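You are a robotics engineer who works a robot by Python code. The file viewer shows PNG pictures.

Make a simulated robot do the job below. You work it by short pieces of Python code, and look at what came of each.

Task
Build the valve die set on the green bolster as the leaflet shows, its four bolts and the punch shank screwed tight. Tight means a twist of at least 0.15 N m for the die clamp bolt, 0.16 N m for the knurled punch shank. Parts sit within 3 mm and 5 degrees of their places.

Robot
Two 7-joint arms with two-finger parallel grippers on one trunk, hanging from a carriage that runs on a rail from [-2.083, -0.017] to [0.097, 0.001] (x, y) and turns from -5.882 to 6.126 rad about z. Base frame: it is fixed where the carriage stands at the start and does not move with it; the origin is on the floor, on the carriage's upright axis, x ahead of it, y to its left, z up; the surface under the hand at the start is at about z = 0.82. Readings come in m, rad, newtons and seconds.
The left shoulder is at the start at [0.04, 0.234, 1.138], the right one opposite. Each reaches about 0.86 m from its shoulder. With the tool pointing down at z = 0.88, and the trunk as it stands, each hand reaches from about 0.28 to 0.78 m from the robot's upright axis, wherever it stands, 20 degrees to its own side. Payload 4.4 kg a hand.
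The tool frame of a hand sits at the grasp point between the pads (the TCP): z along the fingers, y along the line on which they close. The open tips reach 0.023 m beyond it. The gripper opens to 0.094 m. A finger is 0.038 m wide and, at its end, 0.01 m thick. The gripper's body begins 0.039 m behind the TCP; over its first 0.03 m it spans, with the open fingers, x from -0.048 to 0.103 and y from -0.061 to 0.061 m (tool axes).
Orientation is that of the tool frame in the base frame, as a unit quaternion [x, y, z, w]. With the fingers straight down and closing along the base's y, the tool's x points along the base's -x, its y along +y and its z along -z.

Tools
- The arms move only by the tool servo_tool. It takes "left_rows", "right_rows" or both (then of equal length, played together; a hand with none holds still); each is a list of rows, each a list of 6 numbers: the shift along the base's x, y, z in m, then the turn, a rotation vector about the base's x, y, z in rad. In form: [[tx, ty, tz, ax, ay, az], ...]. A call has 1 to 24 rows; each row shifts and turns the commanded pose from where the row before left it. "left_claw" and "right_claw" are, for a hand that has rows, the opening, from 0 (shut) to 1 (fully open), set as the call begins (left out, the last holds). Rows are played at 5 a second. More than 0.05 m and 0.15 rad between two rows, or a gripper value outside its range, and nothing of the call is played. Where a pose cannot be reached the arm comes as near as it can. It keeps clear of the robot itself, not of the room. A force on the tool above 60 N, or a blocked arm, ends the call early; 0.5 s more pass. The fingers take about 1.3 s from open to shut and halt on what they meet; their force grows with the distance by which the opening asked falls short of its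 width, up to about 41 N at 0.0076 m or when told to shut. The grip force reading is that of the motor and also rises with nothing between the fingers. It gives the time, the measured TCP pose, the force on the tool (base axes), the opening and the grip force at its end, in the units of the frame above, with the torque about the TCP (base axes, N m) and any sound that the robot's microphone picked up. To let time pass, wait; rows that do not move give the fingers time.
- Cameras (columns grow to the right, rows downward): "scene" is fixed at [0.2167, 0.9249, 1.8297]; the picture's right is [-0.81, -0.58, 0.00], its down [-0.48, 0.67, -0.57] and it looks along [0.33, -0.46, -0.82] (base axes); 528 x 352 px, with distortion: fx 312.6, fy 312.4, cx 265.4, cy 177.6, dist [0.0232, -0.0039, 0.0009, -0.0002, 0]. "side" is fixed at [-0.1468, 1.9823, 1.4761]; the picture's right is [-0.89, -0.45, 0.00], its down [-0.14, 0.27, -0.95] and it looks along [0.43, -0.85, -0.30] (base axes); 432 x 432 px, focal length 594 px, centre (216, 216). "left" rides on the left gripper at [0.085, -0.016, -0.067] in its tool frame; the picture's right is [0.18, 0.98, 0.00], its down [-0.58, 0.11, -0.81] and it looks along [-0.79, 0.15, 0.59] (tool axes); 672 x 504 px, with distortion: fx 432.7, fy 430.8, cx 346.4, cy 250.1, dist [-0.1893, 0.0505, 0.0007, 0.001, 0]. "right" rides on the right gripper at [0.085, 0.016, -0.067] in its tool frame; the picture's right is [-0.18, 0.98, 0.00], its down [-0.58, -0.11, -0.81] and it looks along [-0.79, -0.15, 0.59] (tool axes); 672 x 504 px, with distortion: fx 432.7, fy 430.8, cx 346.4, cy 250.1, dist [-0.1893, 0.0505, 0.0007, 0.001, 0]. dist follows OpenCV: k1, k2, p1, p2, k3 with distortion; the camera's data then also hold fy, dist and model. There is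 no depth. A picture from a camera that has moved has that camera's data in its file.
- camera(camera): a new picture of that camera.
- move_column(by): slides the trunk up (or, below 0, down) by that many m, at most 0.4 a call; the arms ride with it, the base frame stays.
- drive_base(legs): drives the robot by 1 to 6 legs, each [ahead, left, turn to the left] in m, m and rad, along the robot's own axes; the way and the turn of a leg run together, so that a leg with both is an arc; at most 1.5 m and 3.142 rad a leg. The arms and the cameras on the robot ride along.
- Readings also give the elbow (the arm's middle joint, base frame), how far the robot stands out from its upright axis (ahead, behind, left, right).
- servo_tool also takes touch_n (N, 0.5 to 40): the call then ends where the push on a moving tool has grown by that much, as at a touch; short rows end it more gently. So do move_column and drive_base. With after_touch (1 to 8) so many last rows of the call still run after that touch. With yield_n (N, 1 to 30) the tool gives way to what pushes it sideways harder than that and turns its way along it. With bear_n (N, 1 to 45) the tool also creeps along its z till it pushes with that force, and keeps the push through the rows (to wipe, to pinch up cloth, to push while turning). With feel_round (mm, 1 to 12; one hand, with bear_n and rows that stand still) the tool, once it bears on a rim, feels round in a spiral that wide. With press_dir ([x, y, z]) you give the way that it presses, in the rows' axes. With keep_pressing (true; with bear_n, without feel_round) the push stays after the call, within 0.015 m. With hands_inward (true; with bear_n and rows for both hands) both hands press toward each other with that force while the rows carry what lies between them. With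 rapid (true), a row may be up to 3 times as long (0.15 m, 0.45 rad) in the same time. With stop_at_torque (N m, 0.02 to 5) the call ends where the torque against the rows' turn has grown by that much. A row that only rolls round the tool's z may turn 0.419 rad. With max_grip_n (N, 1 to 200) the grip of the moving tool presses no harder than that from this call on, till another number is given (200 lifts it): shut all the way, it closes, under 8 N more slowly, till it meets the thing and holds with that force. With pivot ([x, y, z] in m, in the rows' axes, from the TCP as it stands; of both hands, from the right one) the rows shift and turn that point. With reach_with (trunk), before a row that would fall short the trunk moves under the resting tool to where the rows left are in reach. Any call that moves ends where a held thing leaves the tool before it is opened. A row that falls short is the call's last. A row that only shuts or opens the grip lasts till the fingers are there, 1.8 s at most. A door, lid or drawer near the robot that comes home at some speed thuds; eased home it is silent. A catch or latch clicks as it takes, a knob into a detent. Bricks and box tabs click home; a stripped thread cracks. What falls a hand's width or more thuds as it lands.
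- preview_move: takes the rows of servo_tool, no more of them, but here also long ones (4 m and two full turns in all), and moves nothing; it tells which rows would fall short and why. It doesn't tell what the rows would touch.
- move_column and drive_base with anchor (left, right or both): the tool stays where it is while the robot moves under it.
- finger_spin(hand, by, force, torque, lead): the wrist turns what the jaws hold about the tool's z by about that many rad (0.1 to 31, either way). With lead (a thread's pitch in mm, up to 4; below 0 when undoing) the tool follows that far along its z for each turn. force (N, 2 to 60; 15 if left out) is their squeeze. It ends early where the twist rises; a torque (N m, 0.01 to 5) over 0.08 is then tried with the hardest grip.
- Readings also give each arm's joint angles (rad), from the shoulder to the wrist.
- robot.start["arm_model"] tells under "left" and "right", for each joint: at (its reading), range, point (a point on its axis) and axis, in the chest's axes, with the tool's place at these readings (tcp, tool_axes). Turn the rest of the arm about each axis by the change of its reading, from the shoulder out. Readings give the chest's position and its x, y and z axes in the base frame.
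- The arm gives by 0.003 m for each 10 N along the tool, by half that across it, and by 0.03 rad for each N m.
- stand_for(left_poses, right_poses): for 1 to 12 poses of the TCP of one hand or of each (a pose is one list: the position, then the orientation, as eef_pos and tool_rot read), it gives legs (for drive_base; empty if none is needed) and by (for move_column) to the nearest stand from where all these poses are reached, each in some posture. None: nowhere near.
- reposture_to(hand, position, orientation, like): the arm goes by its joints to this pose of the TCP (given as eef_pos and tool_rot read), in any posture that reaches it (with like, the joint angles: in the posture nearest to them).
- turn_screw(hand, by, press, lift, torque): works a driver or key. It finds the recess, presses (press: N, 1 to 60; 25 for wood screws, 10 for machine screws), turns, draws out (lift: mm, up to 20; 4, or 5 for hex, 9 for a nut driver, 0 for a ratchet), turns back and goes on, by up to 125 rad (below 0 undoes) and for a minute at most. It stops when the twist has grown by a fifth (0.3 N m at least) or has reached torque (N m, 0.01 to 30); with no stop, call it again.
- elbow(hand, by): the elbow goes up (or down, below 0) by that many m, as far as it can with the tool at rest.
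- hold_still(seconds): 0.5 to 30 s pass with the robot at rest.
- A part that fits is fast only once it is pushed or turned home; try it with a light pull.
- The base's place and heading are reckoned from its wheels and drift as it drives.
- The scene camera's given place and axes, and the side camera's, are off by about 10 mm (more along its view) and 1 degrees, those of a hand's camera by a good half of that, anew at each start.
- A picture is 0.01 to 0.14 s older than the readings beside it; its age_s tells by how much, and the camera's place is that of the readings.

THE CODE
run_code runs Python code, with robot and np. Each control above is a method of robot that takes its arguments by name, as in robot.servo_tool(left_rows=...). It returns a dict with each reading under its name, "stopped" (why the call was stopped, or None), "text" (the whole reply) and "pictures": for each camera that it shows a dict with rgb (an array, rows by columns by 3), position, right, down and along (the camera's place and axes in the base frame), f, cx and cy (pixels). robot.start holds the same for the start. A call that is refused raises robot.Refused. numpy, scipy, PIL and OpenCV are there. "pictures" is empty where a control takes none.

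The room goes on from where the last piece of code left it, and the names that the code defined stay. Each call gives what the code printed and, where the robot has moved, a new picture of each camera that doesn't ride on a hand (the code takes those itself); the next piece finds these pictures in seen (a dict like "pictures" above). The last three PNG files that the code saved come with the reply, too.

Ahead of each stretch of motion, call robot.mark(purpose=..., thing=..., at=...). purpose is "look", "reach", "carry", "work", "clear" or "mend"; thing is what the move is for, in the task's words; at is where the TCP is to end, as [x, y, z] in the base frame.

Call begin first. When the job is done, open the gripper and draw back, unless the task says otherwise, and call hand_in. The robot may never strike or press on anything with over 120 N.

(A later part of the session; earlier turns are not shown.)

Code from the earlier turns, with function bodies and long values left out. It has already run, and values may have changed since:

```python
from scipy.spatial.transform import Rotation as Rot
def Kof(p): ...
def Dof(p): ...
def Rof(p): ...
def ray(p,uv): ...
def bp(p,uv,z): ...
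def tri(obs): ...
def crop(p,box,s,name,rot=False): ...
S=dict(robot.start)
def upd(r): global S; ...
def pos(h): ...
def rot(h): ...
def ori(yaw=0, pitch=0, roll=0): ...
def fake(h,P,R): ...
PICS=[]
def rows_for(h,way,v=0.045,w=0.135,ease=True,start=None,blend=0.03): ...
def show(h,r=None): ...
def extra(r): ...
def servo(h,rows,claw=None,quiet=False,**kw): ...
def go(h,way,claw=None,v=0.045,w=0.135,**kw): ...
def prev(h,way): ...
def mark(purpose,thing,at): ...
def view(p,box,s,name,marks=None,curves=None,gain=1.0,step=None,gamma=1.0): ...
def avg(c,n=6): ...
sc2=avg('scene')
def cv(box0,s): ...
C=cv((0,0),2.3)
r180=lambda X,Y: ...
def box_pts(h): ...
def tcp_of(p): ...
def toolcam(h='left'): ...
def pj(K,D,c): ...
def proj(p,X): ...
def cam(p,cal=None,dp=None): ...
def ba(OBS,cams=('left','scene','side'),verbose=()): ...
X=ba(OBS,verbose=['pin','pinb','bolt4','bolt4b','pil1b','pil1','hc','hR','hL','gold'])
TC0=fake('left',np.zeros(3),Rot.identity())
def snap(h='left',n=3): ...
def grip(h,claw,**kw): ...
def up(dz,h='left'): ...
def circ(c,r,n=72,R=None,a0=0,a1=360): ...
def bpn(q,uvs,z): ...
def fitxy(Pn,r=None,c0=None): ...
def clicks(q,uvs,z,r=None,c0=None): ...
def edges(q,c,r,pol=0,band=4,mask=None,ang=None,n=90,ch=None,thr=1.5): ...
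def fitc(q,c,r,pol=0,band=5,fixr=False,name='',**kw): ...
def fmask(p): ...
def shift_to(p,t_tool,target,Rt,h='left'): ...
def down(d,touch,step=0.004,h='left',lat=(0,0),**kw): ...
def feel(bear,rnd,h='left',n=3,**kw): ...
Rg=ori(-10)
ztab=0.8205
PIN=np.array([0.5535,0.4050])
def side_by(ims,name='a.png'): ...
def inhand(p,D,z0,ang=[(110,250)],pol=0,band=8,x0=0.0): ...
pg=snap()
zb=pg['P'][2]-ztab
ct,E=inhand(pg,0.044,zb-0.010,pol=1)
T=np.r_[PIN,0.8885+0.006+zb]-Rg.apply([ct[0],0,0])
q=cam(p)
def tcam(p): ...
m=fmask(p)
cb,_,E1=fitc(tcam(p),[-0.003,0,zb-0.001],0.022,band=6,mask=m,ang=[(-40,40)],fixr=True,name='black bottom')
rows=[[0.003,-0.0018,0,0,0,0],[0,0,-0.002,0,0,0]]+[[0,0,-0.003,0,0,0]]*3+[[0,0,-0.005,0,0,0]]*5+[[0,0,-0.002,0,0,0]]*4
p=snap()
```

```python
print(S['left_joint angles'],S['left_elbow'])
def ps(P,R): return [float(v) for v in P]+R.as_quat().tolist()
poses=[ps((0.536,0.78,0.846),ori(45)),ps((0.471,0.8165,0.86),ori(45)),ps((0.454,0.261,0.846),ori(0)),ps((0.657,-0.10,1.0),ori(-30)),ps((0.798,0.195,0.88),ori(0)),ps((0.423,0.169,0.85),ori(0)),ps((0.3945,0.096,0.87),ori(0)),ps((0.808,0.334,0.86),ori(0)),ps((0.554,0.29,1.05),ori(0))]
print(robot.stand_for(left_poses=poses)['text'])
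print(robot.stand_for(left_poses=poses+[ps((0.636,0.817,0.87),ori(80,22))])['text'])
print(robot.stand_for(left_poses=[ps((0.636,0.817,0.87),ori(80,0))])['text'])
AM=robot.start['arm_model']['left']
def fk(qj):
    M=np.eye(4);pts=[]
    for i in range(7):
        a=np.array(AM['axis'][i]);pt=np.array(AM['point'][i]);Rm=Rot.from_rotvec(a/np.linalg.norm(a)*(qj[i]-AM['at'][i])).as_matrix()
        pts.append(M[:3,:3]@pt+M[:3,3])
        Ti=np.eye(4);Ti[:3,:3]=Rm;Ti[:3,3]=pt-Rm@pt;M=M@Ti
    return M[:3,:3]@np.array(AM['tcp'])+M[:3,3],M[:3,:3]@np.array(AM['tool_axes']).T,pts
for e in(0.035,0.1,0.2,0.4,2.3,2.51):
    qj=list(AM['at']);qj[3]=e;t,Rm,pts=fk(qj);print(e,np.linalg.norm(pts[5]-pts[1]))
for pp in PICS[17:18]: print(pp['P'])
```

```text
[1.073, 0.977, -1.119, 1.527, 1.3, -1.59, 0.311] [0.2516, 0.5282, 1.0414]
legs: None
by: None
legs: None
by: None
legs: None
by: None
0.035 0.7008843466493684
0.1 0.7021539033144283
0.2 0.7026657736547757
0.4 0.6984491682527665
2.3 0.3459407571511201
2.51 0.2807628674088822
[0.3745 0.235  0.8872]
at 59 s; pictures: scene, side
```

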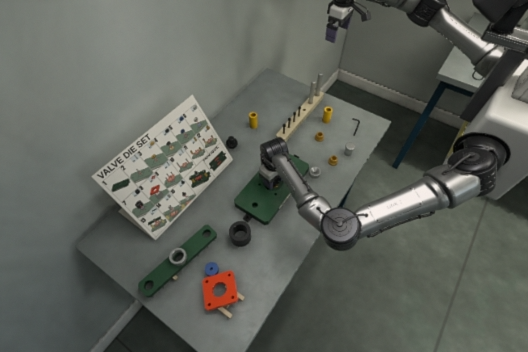

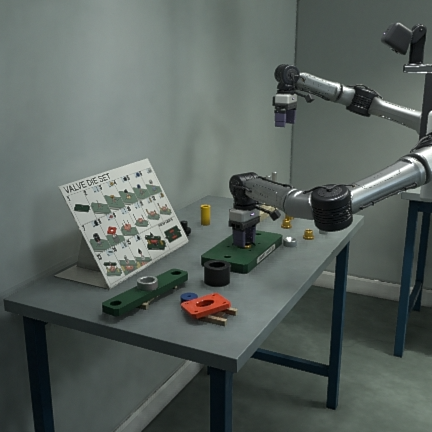

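```python
names=['blue','red','die','pil2','spr1','bush2','punch','shank','hR']
for n,pp in zip(names,poses): print(n,robot.stand_for(left_poses=[pp])['text'].replace('\n',' '))
print(robot.stand_for(left_poses=poses[:3])['text'])
for pt in(15,25,35,45): print(pt,robot.stand_for(left_poses=[ps((0.636,0.817,0.87),ori(80,pt))])['text'].replace('\n',' '))
def sh(x,hd,dz=0):
    return np.array([x,0,1.138+dz])+Rot.from_euler('z',hd,degrees=True).apply([0.04,0.2344,0])
for x,hd in[(0.095,0),(0.095,-5),(0.095,-10),(0.095,-25)]:
    print(x,hd,{n:round(float(np.linalg.norm(np.array(pp[:3])+[0,0,0.162]-sh(x,hd))),3) for n,pp in zip(names,poses)})
```

```text
blue legs: [[0.094, 0.0008, 0.0], [0.0, 0.0, -0.262]] by: -0.1
red legs: [[0.094, 0.0008, 0.0], [0.0, 0.0, -0.262]] by: -0.1
die legs: [] by: 0.0
pil2 legs: [[0.094, 0.0008, 0.0], [0.0, 0.0, -0.262]] by: 0.0
spr1 legs: [[0.094, 0.0008, 0.0], [0.0, 0.0, -0.524]] by: 0.0
bush2 legs: [] by: 0.0
punch legs: [] by: 0.0
shank legs: [[0.094, 0.0008, 0.0], [0.0, 0.0, -0.524]] by: -0.1
hR legs: [] by: 0.0
legs: None
by: None
15 legs: None by: None
25 legs: None by: None
35 legs: [[0.094, 0.0008, 0.0], [0.0, 0.0, -0.262]] by: -0.1
45 legs: [[0.094, 0.0008, 0.0], [0.0, 0.0, -0.262]] by: -0.1
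0.095 0 {'blue': 0.689, 'red': 0.682, 'die': 0.345, 'pil2': 0.62, 'spr1': 0.671, 'bush2': 0.321, 'punch': 0.313, 'shank': 0.69, 'hR': 0.429}
0.095 -5 {'blue': 0.681, 'red': 0.676, 'die': 0.327, 'pil2': 0.601, 'spr1': 0.651, 'bush2': 0.302, 'punch': 0.294, 'shank': 0.671, 'hR': 0.41}
0.095 -10 {'blue': 0.676, 'red': 0.672, 'die': 0.31, 'pil2': 0.581, 'spr1': 0.631, 'bush2': 0.283, 'punch': 0.275, 'shank': 0.653, 'hR': 0.392}
0.095 -25 {'blue': 0.672, 'red': 0.676, 'die': 0.267, 'pil2': 0.52, 'spr1': 0.576, 'bush2': 0.232, 'punch': 0.219, 'shank': 0.605, 'hR': 0.345}
at 59 s; pictures: scene, side
```

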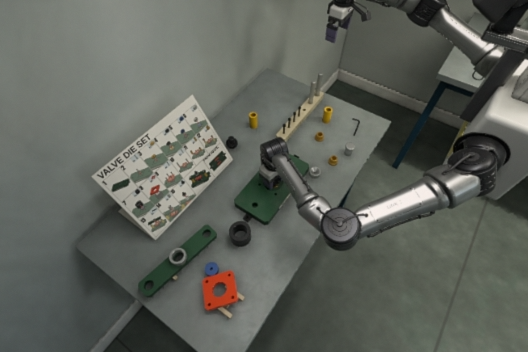

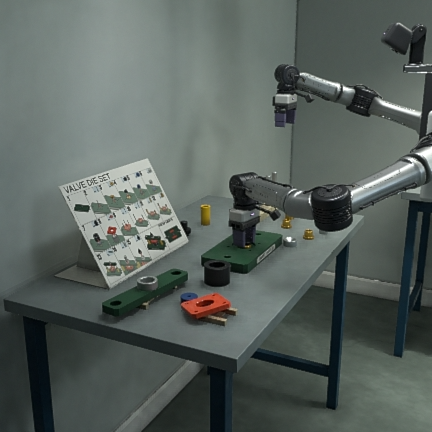

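```python
mark('clear','black disc',up(0.03))
servo('left',[[0,0,0.0005,0,0,0]],claw=0.56)
mark('reach','blue disc',[0.536,0.78,0.846])
way=[(up(0.05),None),((0.46,0.60,0.94),ori(-25)),((0.372,0.8156,0.925),ori(-37))]
prev('left',way)
r=go('left',way,claw=0.62)
r=upd(robot.drive_base(legs=[[0.094,0.004,-0.087]]));extra(r);show('left');print(S['robot x, y, heading'],S['chest position'],S['right_eef_pos'])
p=snap();view(p,(0,0,672,340),2.3,'a.png',gain=1.3,marks=proj(cam(p),[X['blue'],X['redh1'],X['tpR'],X['ring']]))
```

```text
left t 59.5 pos [0.551  0.4039 0.8778] yaw/-pitch/roll [-9.98  0.23 -0.02] F [0.2, 0.0, 0.6] T [0.0, -0.03, -0.03] w 0.0519 g 0.0 | stop: None
every row is in reach
left t 62.6 pos [0.3751 0.8165 0.9265] yaw/-pitch/roll [-36.83  -0.47  -0.33] F [0.4, -0.6, 0.1] T [-0.01, 0.0, 0.0] w 0.0581 g 0.0 | stop: None
left t 64.2 pos [0.5343 0.7822 0.9247] yaw/-pitch/roll [-41.58  -0.3   -0.13] F [-0.3, -0.3, -0.1] T [0.0, -0.01, 0.01] w 0.0581 g 0.0 | stop: None
[0.0923, 0.0, -0.082] [0.0928, 0.0001, 1.1401] [0.7086, -0.173, 1.1668]
pic 21 tcp [0.5351 0.7818 0.9248]
at 64 s; pictures: scene, side, a.png
```

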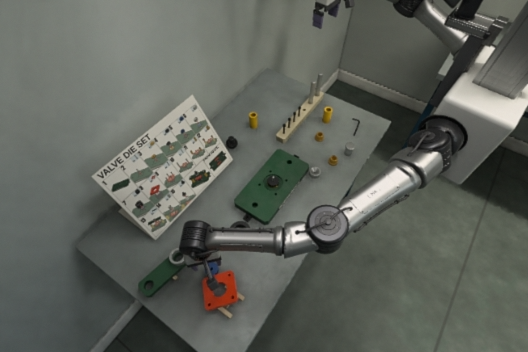

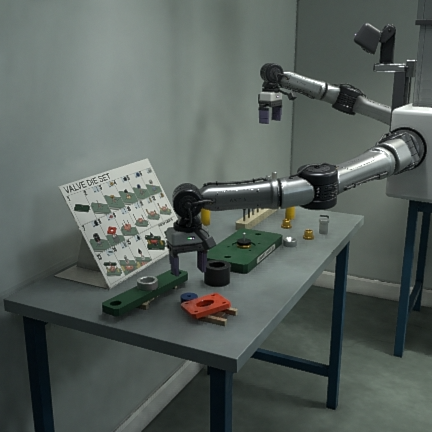

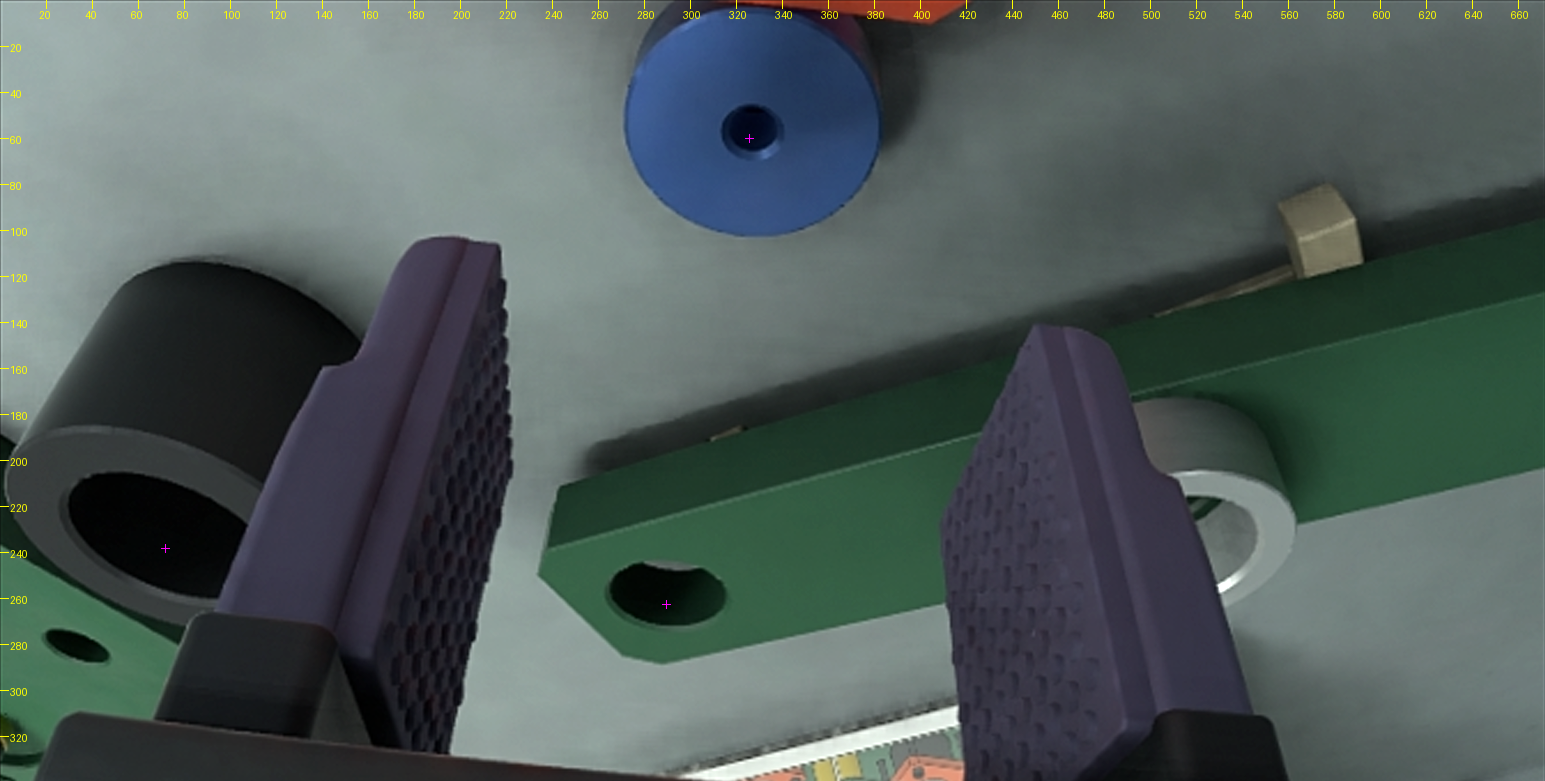

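```python
q=cam(p);m=fmask(p)
for z in(0.835,0.837,0.839): c,rr,E=fitc(q,bp(q,C(753,125),z),0.022,band=6,ang=[(-150,60)],name='blue')
for z in(0.846,0.85): print(bp(q,C(760,3),z),bp(q,C(931,23),z),bp(q,C(968,2),z))
for z in(0.852,0.854):
    fitc(q,bp(q,C(667,594),z),0.012,band=5,pol=1,name='tpR')
print(bp(q,C(1278,203),0.8205),bp(q,C(1328,183),0.8205),bp(q,C(1297,240),0.8325),bp(q,C(1355,217),0.8325))
view(p,(250,0,450,120),6,'a.png',gain=1.3,curves=[E])
view(p_side,(95,255,250,330),9,'b.png',gain=1.5)
view(sc2,(130,215,260,330),9,'c.png',gain=1.5)
```

```text
blue [0.5353 0.7792 0.835 ] D 43.96 mm err 0.04 n 50
blue [0.5344 0.7799 0.837 ] D 43.41 mm err 0.04 n 50
blue [0.5335 0.7805 0.839 ] D 42.85 mm err 0.05 n 50
[0.5132 0.795  0.846 ] [0.5283 0.8149 0.846 ] [0.528 0.821 0.846]
[0.5119 0.796  0.85  ] [0.5266 0.8153 0.85  ] [0.5263 0.8213 0.85  ]
tpR [0.6209 0.6995 0.852 ] D 28.74 mm err 0.03 n 79
tpR [0.6186 0.7014 0.854 ] D 28.33 mm err 0.03 n 79
[0.606  0.8585 0.8205] [0.6058 0.869  0.8205] [0.6065 0.8583 0.8325] [0.6062 0.87   0.8325]
at 64 s; pictures: a.png, b.png, c.png
```

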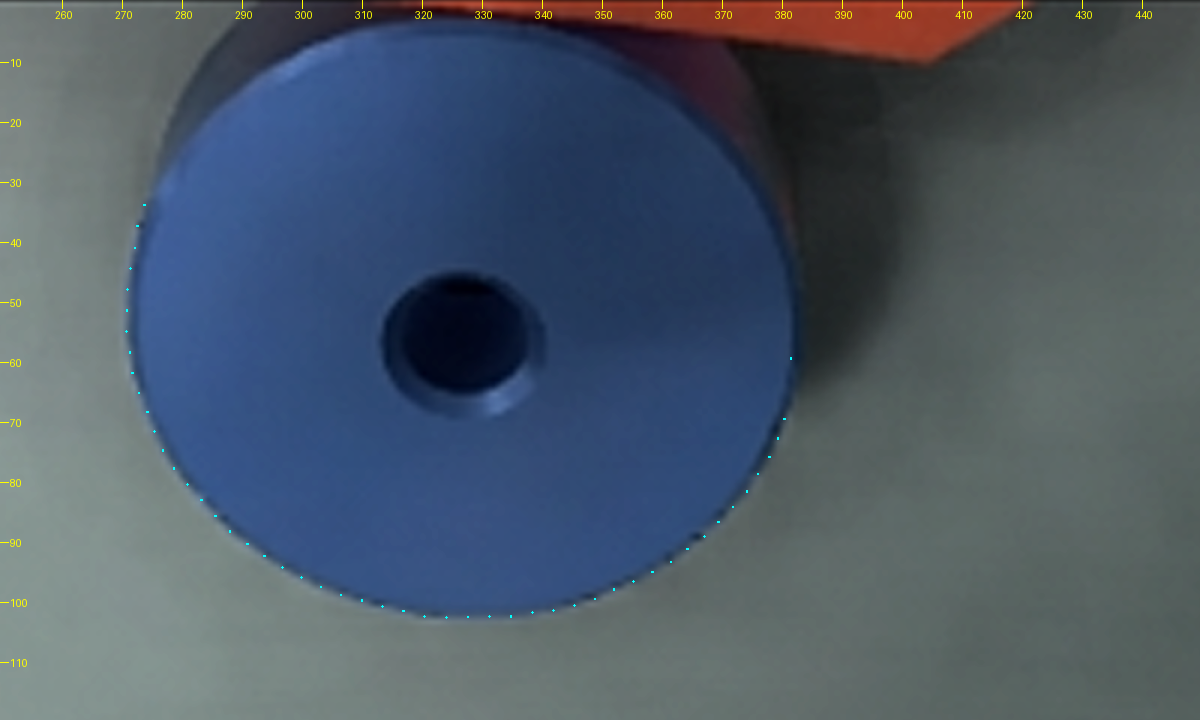

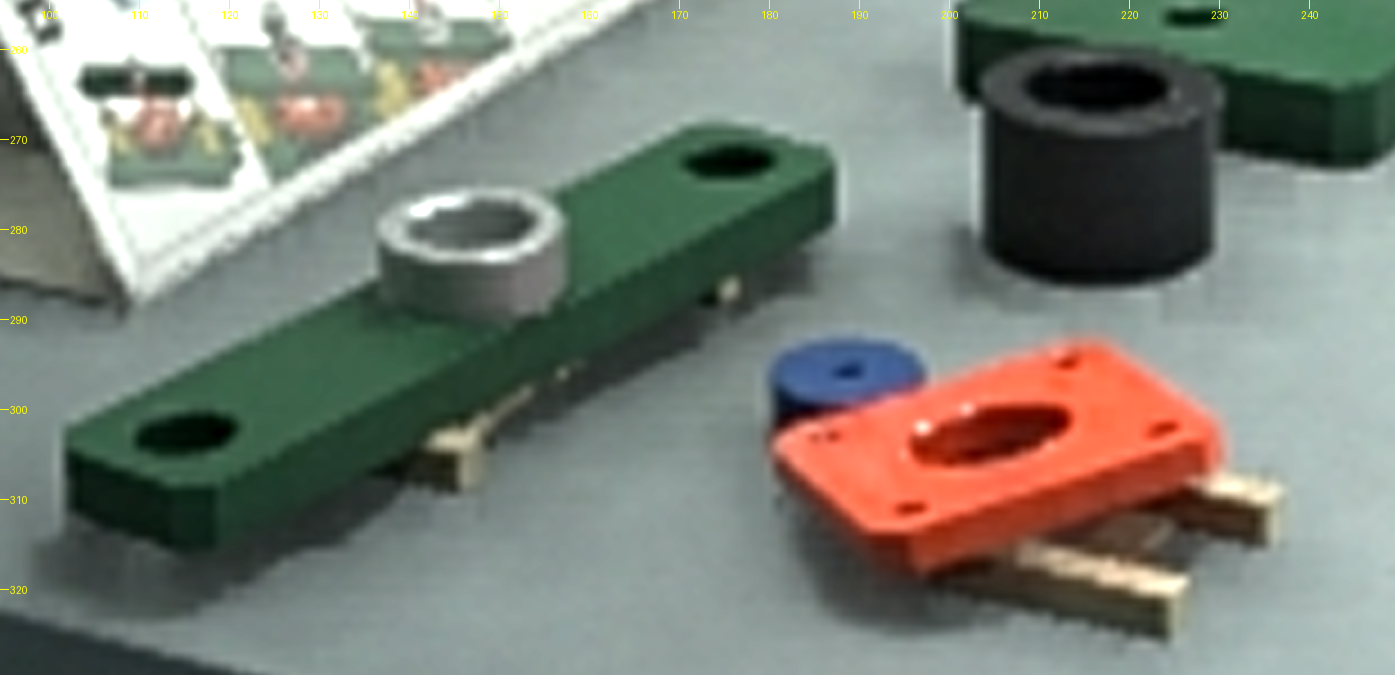

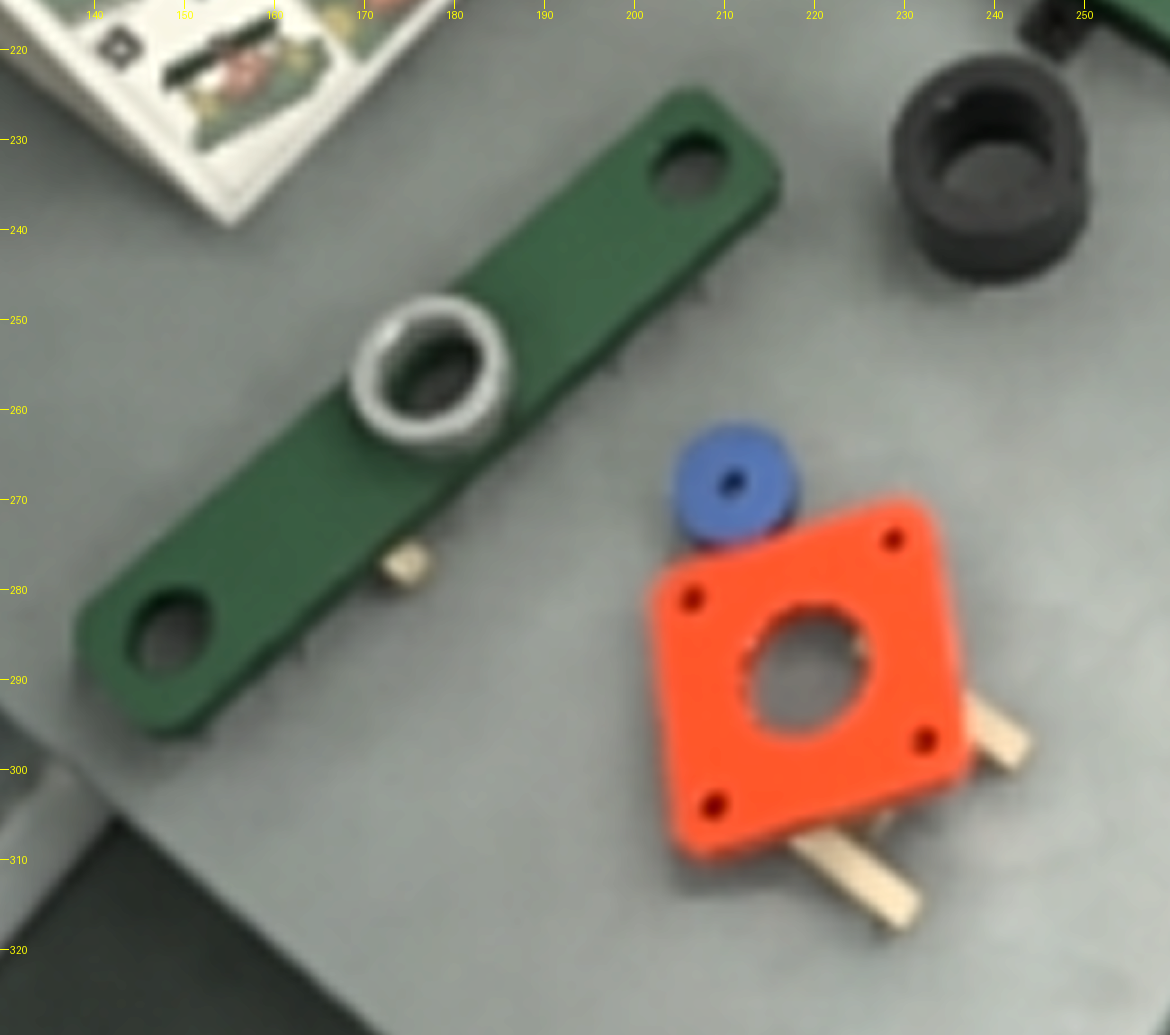

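```python
Rb=ori(-38);cb=np.array([0.5351,0.7794])
T=shift_to(p,[0,0,0],np.r_[cb+0.003*np.array([0.79,-0.61]),0.8475],Rb)
prev('left',[(T,Rb)])
r=go('left',[(T+[0,0,0.03],Rb)],v=0.025)
p=snap();q=cam(p)
c,rr,E=fitc(q,np.r_[cb,0.8355],0.022,band=6,ang=[(-120,40)],name='blue')
view(p,(150,0,550,260),3.5,'a.png',gain=1.3,curves=[E])
```

```text
every row is in reach
left t 65.2 pos [0.5379 0.7778 0.8787] yaw/-pitch/roll [-37.7    0.18  -0.18] F [0.9, -0.9, 0.6] T [0.03, -0.03, -0.01] w 0.0581 g 0.0 | stop: None
pic 22 tcp [0.5387 0.7775 0.878 ]
blue [0.5365 0.7793 0.8355] D 44.12 mm err 0.07 n 41
at 65 s; pictures: scene, side, a.png
```

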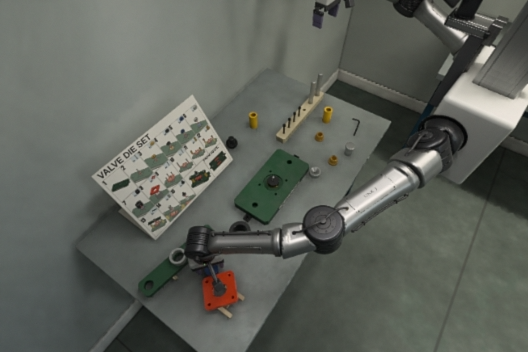

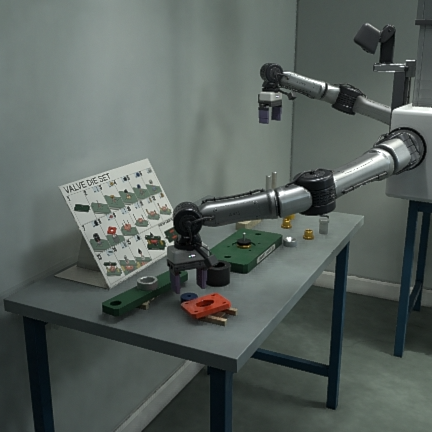

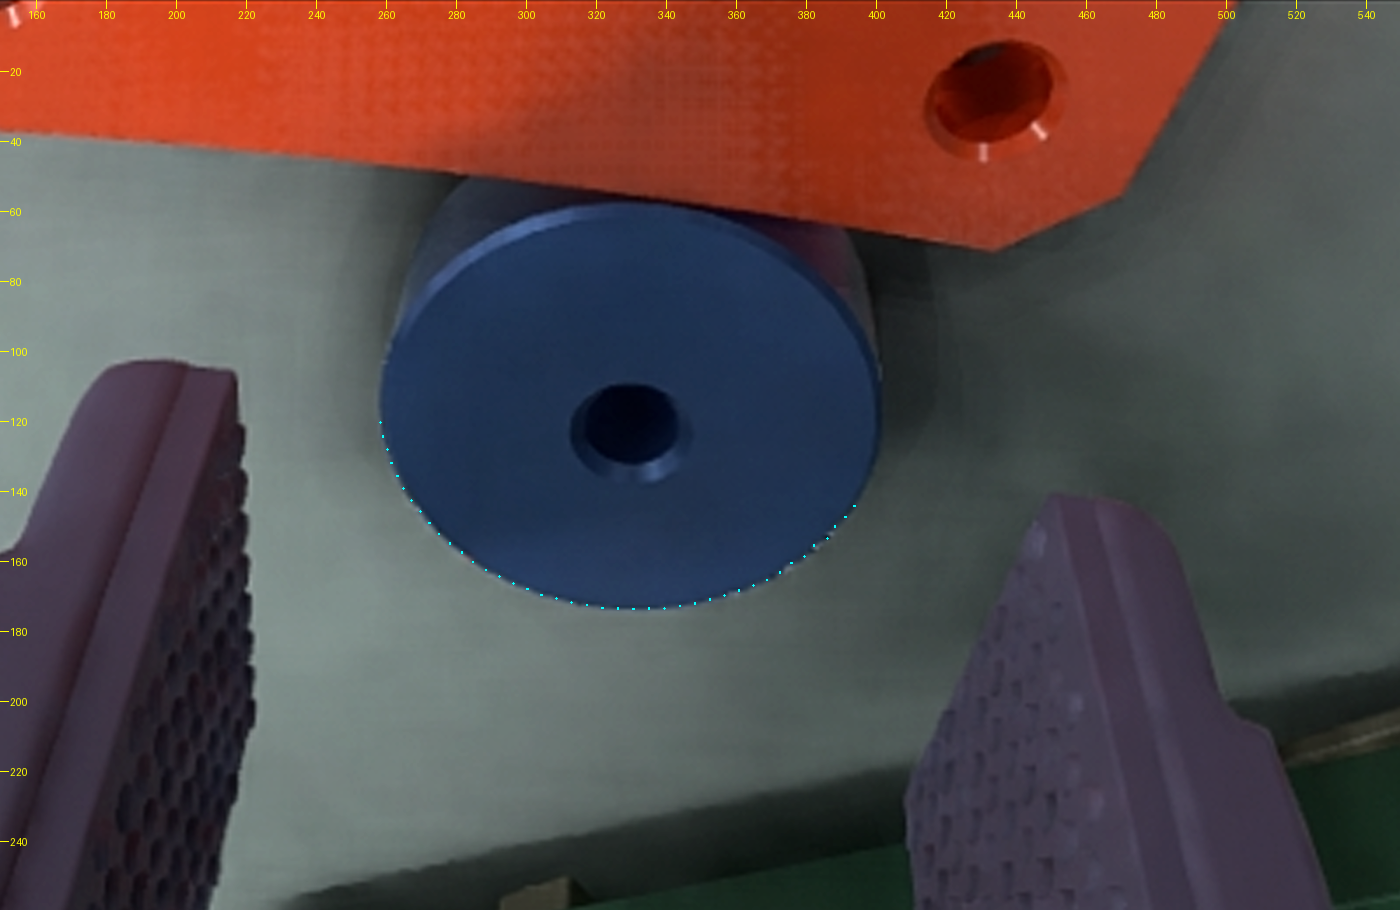

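```python
r=go('left',[(up(-0.0305),Rb)],v=0.016)
r=grip('left',0)
pg=snap();zb=pg['P'][2]-ztab
ct,_,E=fitc(tcam(pg),[0.003,0,zb-0.0152],0.022,band=8,mask=fmask(pg),ang=[(110,250)],fixr=True,name='blue top')
mark('carry','blue disc',[0.5536,0.405,0.892])
P0=pos('left')
T=np.r_[PIN,0.8885+0.022+zb]-Rg.apply([ct[0],0,0])
rows=rows_for('left',[(P0+[0.003,-0.002,0.022],None)],v=0.012,ease=False)
rows+=rows_for('left',[((0.54,0.74,0.93),ori(-35)),(T+[0,0.03,0.008],Rg),(T,Rg)],start=(P0+[0.003,-0.002,0.022],rot('left')))
r=servo('left',rows)
p=snap();q=cam(p)
side_by([view(pg,(180,0,500,290),2.2,None,gain=1.3,curves=[E]),view(p,(180,0,500,290),2.2,None,gain=1.4,curves=[proj(q,circ(np.r_[PIN,0.8645],0.022))])])
```

```text
left t 66.1 pos [0.5363 0.7786 0.848 ] yaw/-pitch/roll [-38.28  -0.36   0.  ] F [-0.4, 0.5, 0.3] T [-0.01, 0.0, 0.02] w 0.0581 g 0.0 | stop: None
left t 67.2 pos [0.5379 0.7788 0.8478] yaw/-pitch/roll [-38.28  -0.36   0.  ] F [-0.5, -0.1, -0.3] T [0.0, 0.01, 0.02] w 0.0436 g 32.3 | stop: None
pic 23 tcp [0.5376 0.7789 0.8491]
blue top [0.0025 0.0001 0.0134] D 44.00 mm err 0.07 n 31
left t 70.2 pos [0.5561 0.4033 0.9407] yaw/-pitch/roll [-9.98  0.01  0.11] F [0.4, 0.5, -1.6] T [0.01, 0.02, 0.03] w 0.0433 g 32.3 | stop: None
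pic 24 tcp [0.5563 0.4025 0.9405]
at 70 s; pictures: scene, side, a.png
```

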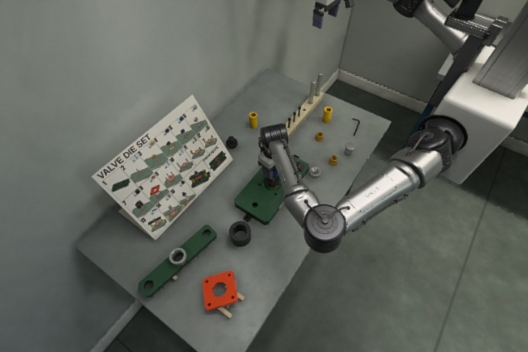

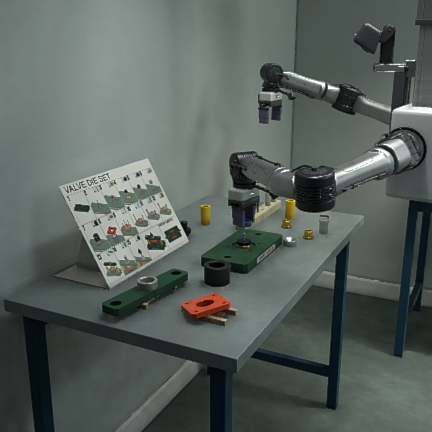

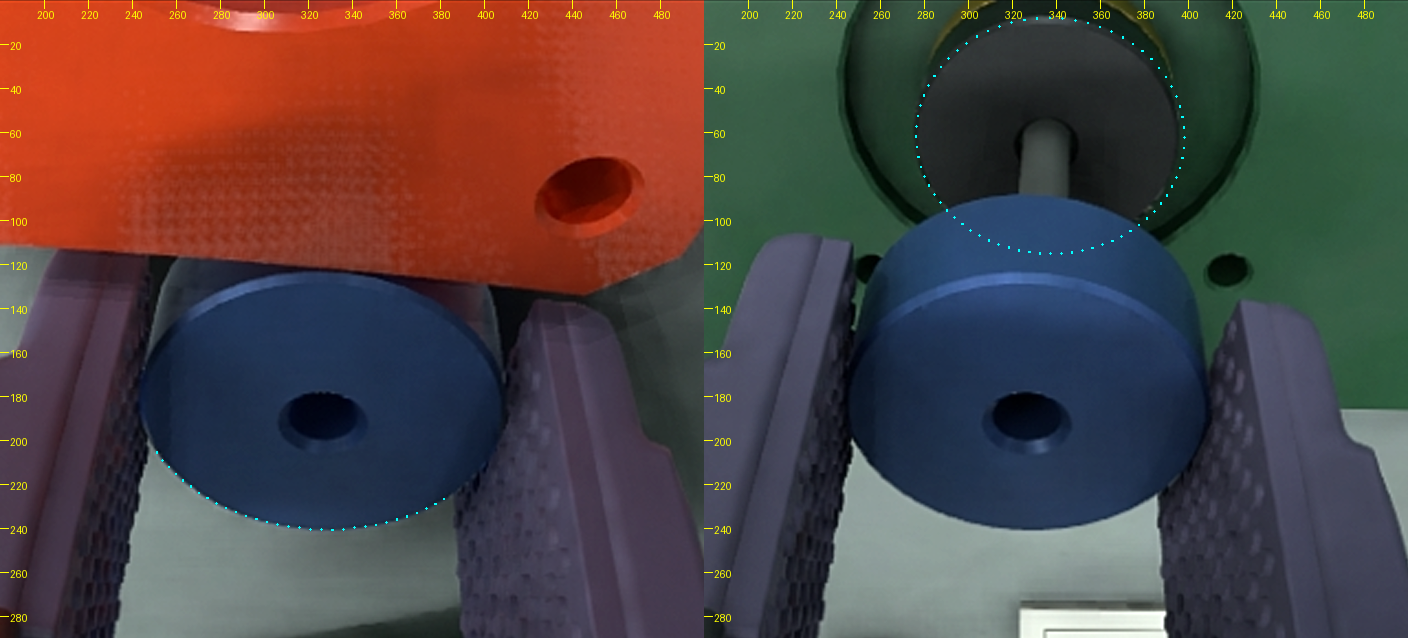

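```python
m=fmask(p);tc=tcam(p)
for z in(0.012,0.0134): fitc(tc,[0.003,0,z],0.022,band=3,ang=[(115,245)],fixr=True,name='blue far')
for z in(0.012,0.0134): fitc(tc,[0.003,0,z],0.022,band=3,ang=[(-60,60)],fixr=True,name='blue near top',pol=-1)
for z in(0.0268,0.0278): fitc(tc,[0.003,0,z],0.022,band=4,ang=[(-50,50)],fixr=True,name='blue near bottom')
c1,_,E1=fitc(q,bp(q,(417.5,122.5),0.8497),0.00415,pol=1,name='bFL');print(c1-[0.0357,0.0363,0])
c2,_,E2=fitc(q,np.r_[PIN,0.8642],0.022,band=4,ang=[(60,300)],name='black')
c3,_,E3=fitc(q,np.r_[PIN,0.8508],0.037,band=4,ang=[(40,110),(250,320)],name='recess',pol=1)
view(p,(230,0,440,150),6,'a.png',gain=2,curves=[E1,E2,E3])
```

```text
blue far [ 0.0043 -0.      0.012 ] D 44.00 mm err 0.09 n 33
blue far [0.0024 0.     0.0134] D 44.00 mm err 0.08 n 33
blue near top [ 0.0036 -0.0001  0.012 ] D 44.00 mm err 0.01 n 29
blue near top [0.0026 0.0001 0.0134] D 44.00 mm err 0.05 n 28
blue near bottom [ 0.0033 -0.0001  0.0268] D 44.00 mm err 0.00 n 25
blue near bottom [ 0.0027 -0.      0.0278] D 44.00 mm err 0.01 n 25
bFL [0.5898 0.4405 0.8497] D 8.27 mm err 0.01 n 90
[0.5541 0.4042 0.8497]
black [0.5531 0.4043 0.8642] D 43.62 mm err 0.07 n 53
recess [0.5536 0.405  0.8508] D 72.57 mm err 0.05 n 25
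at 70 s; pictures: a.png
```

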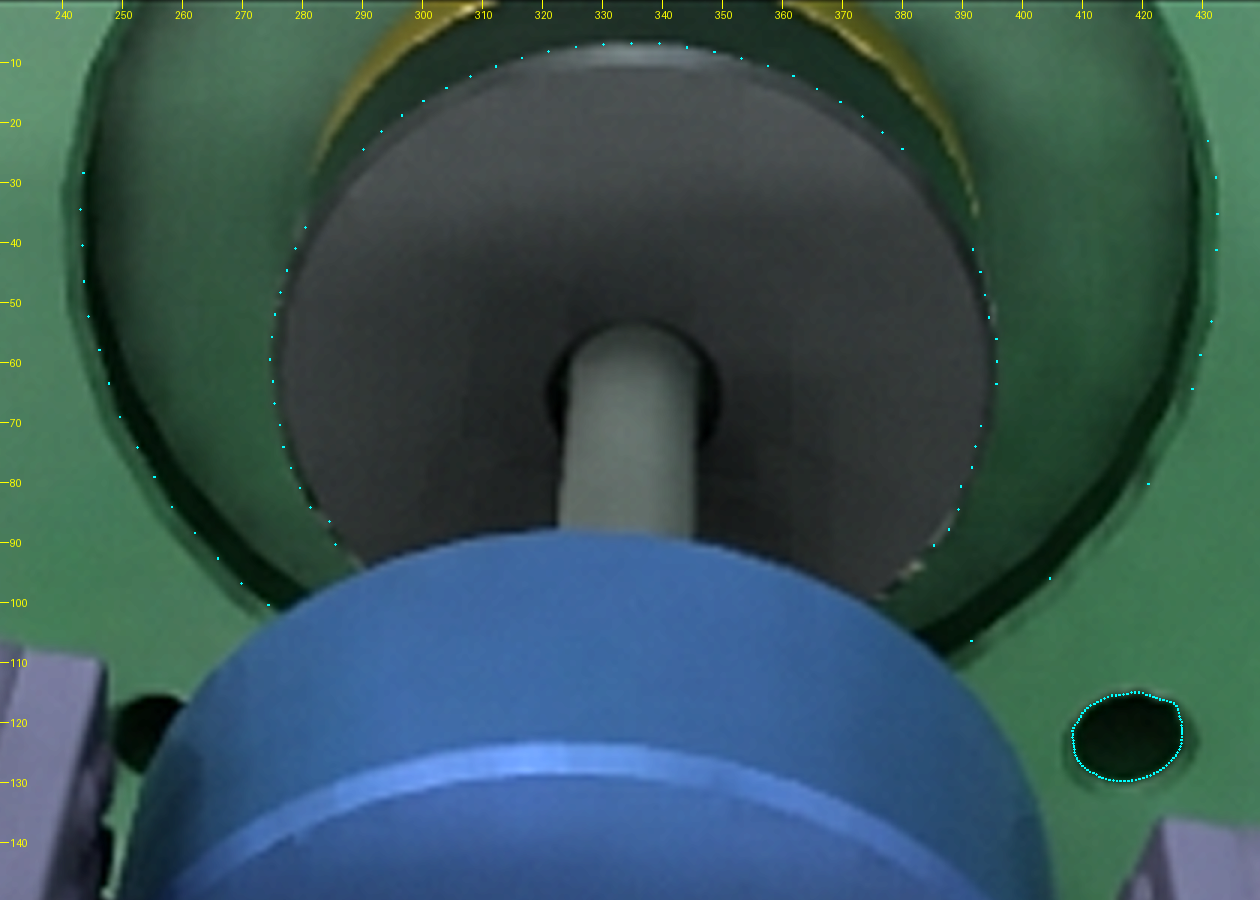

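```python
PIN=np.array([0.5537,0.4043]);bt=np.array([0.0029,0,0.0283])
ref0,_,_=fitc(q,np.r_[PIN,0.8642],0.022,band=3,ang=[(100,260)],fixr=True,name='ref0',pol=-1)
T=shift_to(p,bt,np.r_[PIN,0.8885+0.004],Rg)
r=go('left',[(T,Rg)],v=0.012)
p=snap();q=cam(p)
ref1,_,E=fitc(q,ref0,0.022,band=4,ang=[(100,260)],fixr=True,name='ref1',pol=-1)
err=PIN+(ref1-ref0)[:2]-(p['P']+p['R'].apply(bt))[:2];print('err',err)
assert np.linalg.norm(err)<0.003
mark('work','blue disc',[0.556,0.404,0.893])
rows=[[err[0],err[1],-0.001,0,0,0]]+[[0,0,-0.003,0,0,0]]*3+[[0,0,-0.005,0,0,0]]*3+[[0,0,-0.002,0,0,0]]*4
r=servo('left',rows,touch_n=7)
p2=snap();print('disc bottom',p2['P'][2]-bt[2])
side_by([view(p,(180,0,500,290),2.2,None,gain=1.3,curves=[E]),view(p2,(180,0,500,290),2.2,None,gain=1.4)])
```

```text
ref0 [0.5533 0.4044 0.8642] D 44.00 mm err 0.01 n 24
left t 71.0 pos [0.5548 0.4041 0.9207] yaw/-pitch/roll [-9.98  0.    0.  ] F [0.8, 0.1, -1.5] T [0.0, -0.04, -0.02] w 0.0433 g 31.8 | stop: None
pic 25 tcp [0.5551 0.4048 0.9207]
ref1 [0.5523 0.405  0.8642] D 44.00 mm err 0.05 n 22
err [ 0.0005 -0.0004]
   > stopped in row 11 (left hand): the force on the tool changed by as much as was asked; the commanded pose now lies on the row's line, as far along as the tool got
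left t 73.6 pos [0.557  0.4044 0.8921] yaw/-pitch/roll [-9.98  0.    0.  ] F [0.0, -0.4, -1.3] T [0.02, -0.04, 0.0] w 0.0433 g 32.2 | stop: stopped in row 11 (left hand): the force on the tool changed by as much as was asked; the commanded pose now lies on the row's line, as far along as the tool got
pic 26 tcp [0.557  0.4045 0.8924]
disc bottom 0.8641050579331249
at 74 s; pictures: scene, side, a.png
```

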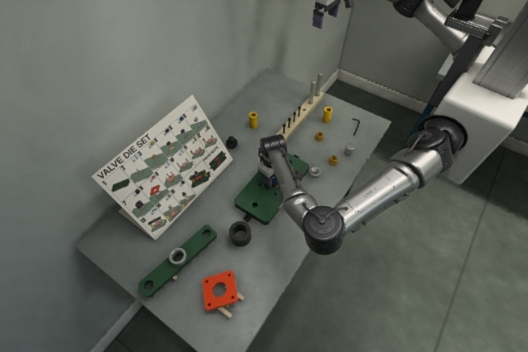

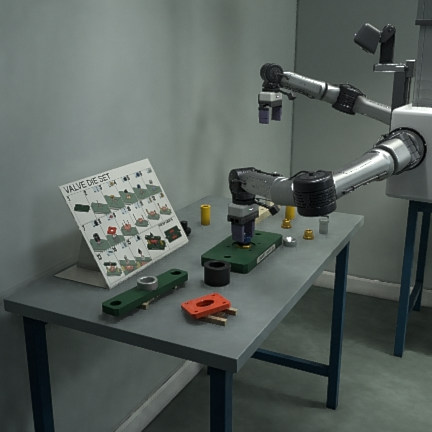

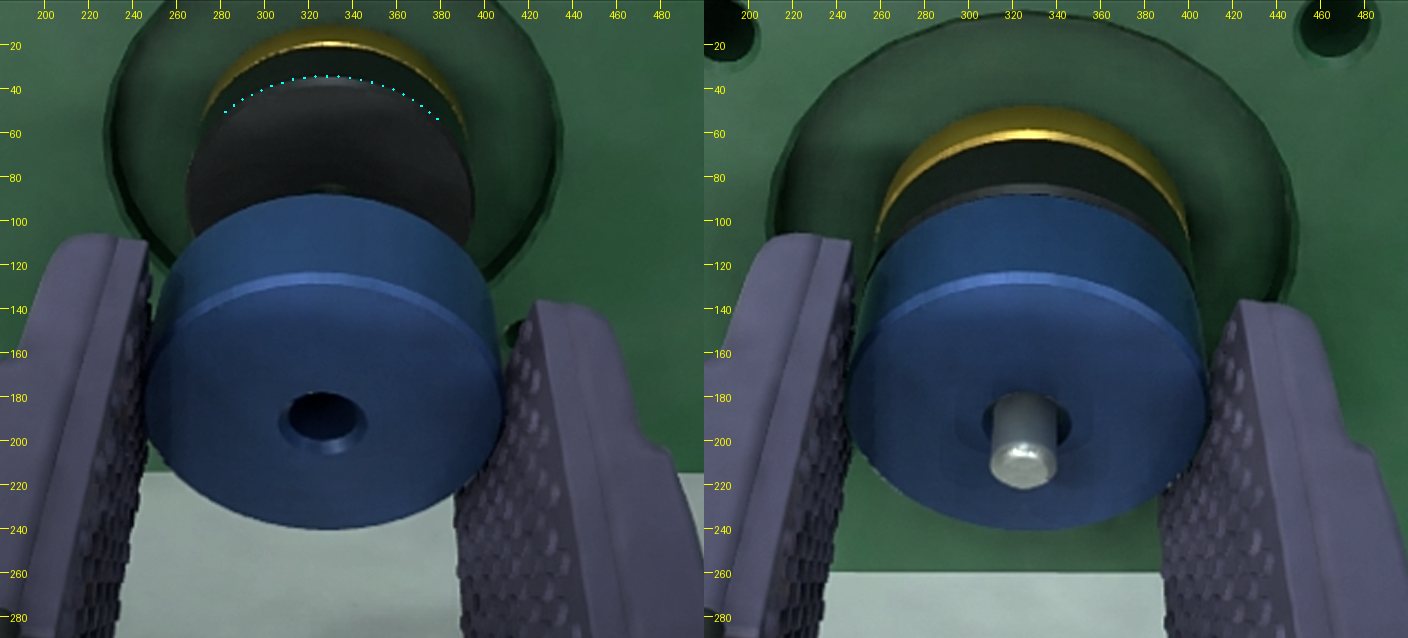

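```python
mark('clear','blue disc',up(0.03))
servo('left',[[0,0,0.0005,0,0,0]],claw=0.56)
Dd=np.array([0.454,0.262]);Rd=ori(12)
mark('reach','die',[*Dd,0.848])
way=[(up(0.03),None),((0.48,0.30,0.91),ori(5)),((*Dd,0.89),Rd)]
prev('left',way+[((*Dd,0.848),Rd)])
r=go('left',way,claw=0.62)
p=snap();q=cam(p)
c,rr,E=fitc(q,[*Dd,0.84],0.022,band=8,mask=fmask(p),name='die',ang=[(-60,100)])
view(p,(150,0,550,290),3.5,'a.png',gain=1.2,curves=[E]);print(S['left_joint angles'])
```

```text
left t 74.4 pos [0.5566 0.4051 0.8919] yaw/-pitch/roll [-9.98 -0.11  0.01] F [-0.1, -0.6, -0.5] T [0.02, 0.0, 0.0] w 0.0524 g 0.0 | stop: None
every row is in reach
left t 76.2 pos [0.4529 0.2625 0.8922] yaw/-pitch/roll [11.93  0.23  0.02] F [-0.2, -0.4, -0.4] T [0.02, -0.01, -0.03] w 0.0582 g 0.1 | stop: None
pic 27 tcp [0.4535 0.2629 0.8925]
die [0.454  0.2629 0.84  ] D 44.02 mm err 0.07 n 41
[0.887, 1.206, -1.117, 2.402, 1.278, -1.611, 1.431]
at 76 s; pictures: scene, side, a.png
```

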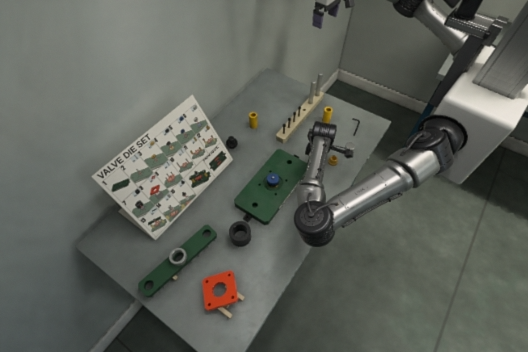

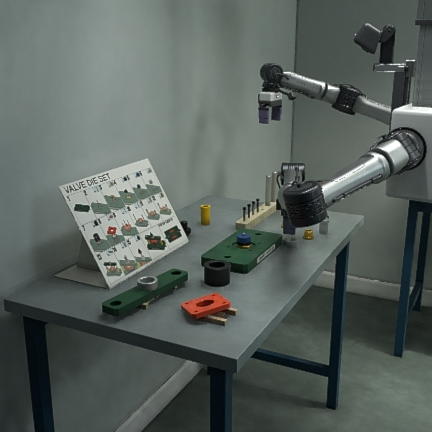

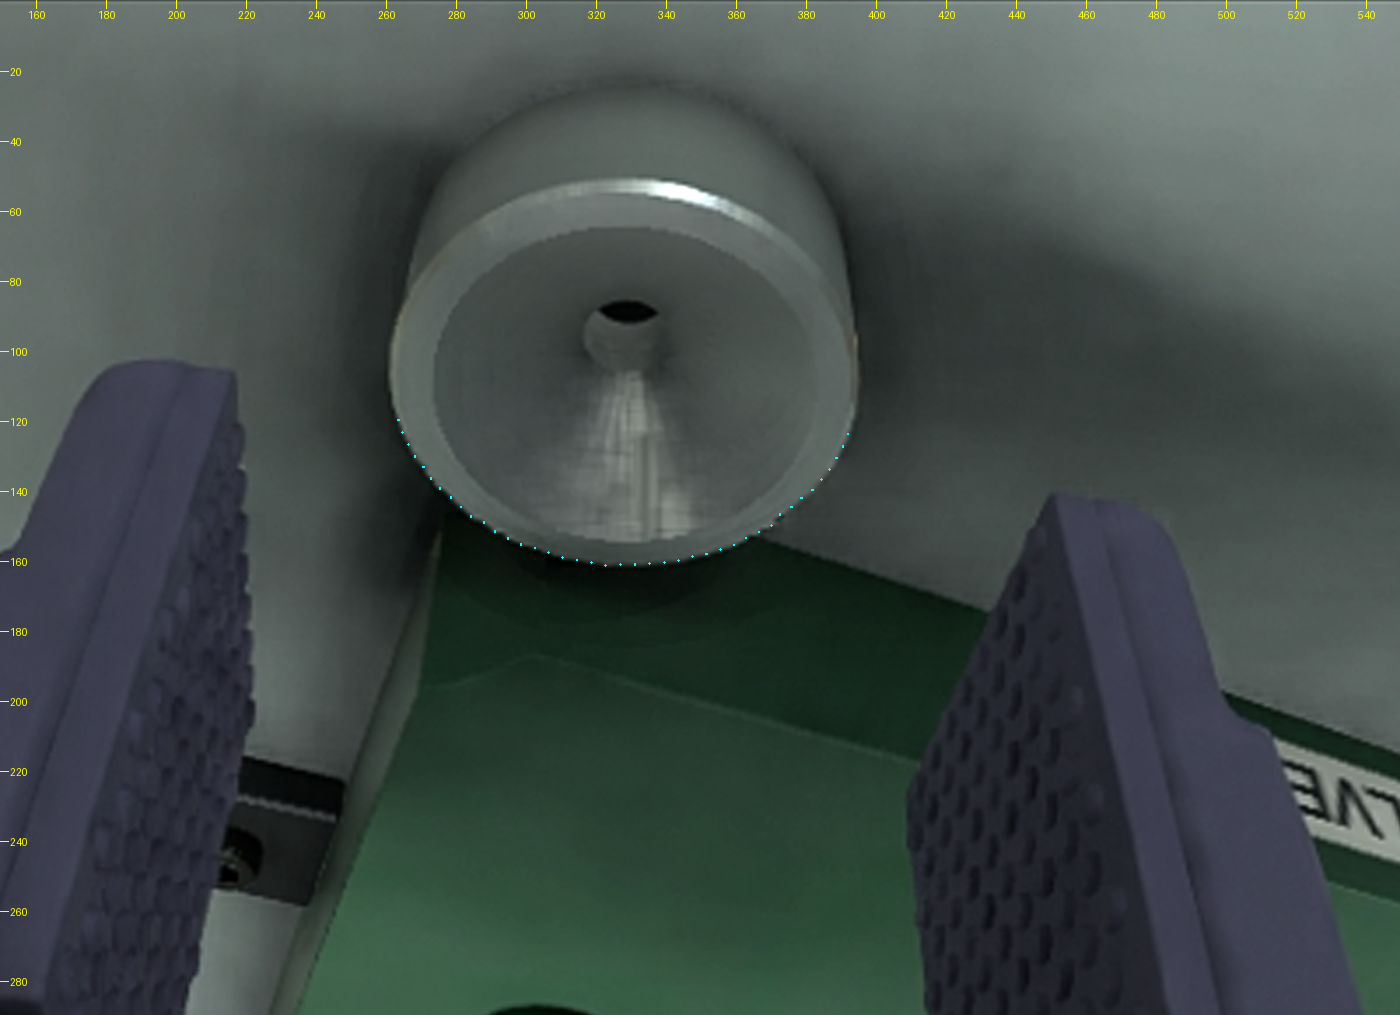

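```python
E8=cv((150,0),3.5)
print('bolster corner',bp(q,E8(535,655),0.8508),bp(q,E8(915,760),0.8508),bp(q,E8(420,690),0.8508))
T=shift_to(p,[0,0,0],[0.4538,0.2629,0.8485],Rd)
r=go('left',[(T+[0,0,0.015],Rd),(T,Rd)],v=0.016)
r=grip('left',0)
pg=snap();zb=pg['P'][2]-ztab
ct,_,E=fitc(tcam(pg),[0.0,0,zb-0.0192],0.022,band=8,mask=fmask(pg),ang=[(110,250)],fixr=True,name='die top')
mark('carry','die',[0.5536,0.405,0.909])
T=np.r_[PIN,0.8885+0.005+zb]-Rg.apply([ct[0],0,0])
r=go('left',[(up(0.055),None),(T+[-0.035,-0.045,0.014],ori(-5)),(T+[0,0,0.01],Rg),(T,Rg)])
p=snap();q=cam(p);tc=tcam(p)
for z in(zb-0.0192,zb-0.0182):
    fitc(tc,[ct[0],0,z],0.022,band=4,ang=[(115,245)],fixr=True,name='far');fitc(tc,[ct[0],0,z],0.022,band=3,ang=[(-50,50)],fixr=True,name='near',pol=-1)
cs,_,E2=fitc(q,np.r_[PIN,0.8642],0.022,band=4,ang=[(100,260)],fixr=True,name='black rim',pol=-1)
cs2,_,E3=fitc(q,np.r_[PIN,0.8797],0.022,band=4,ang=[(100,260)],fixr=True,name='blue rim',pol=-1)
side_by([view(pg,(180,0,500,290),2.2,None,gain=1.3,curves=[E]),view(p,(180,0,500,290),2.2,None,gain=1.4,curves=[E2,E3])])
```

```text
bolster corner [0.4803 0.2636 0.8508] [0.4799 0.3075 0.8508] [0.4898 0.254  0.8508]
left t 77.4 pos [0.4537 0.2637 0.8464] yaw/-pitch/roll [11.82  0.23  0.02] F [-0.5, 0.3, 0.2] T [0.0, 0.02, -0.01] w 0.0582 g 0.1 | stop: None
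left t 78.6 pos [0.455  0.2634 0.8471] yaw/-pitch/roll [11.82  0.24 -0.09] F [-0.7, -0.1, 2.8] T [0.06, 0.03, 0.0] w 0.0429 g 32.3 | stop: None
pic 28 tcp [0.455  0.2629 0.8477]
die top [0.0006 0.0001 0.008 ] D 44.00 mm err 0.10 n 34
left t 80.4 pos [0.5523 0.403  0.9202] yaw/-pitch/roll [-9.98 -0.33  0.14] F [-0.1, -0.6, -1.9] T [0.0, -0.03, 0.02] w 0.0429 g 32.6 | stop: None
pic 29 tcp [0.5528 0.4032 0.9204]
far [0.0007 0.0001 0.008 ] D 44.00 mm err 0.10 n 33
near [ 0.0012 -0.      0.008 ] D 44.00 mm err 0.00 n 25
far [-0.0008  0.0002  0.009 ] D 44.00 mm err 0.08 n 33
near [0.0004 0.0001 0.009 ] D 44.00 mm err 0.01 n 25
black rim [0.554  0.405  0.8642] D 44.00 mm err 0.13 n 28
blue rim [0.5542 0.4057 0.8797] D 44.00 mm err 0.04 n 33
at 80 s; pictures: scene, side, a.png
```

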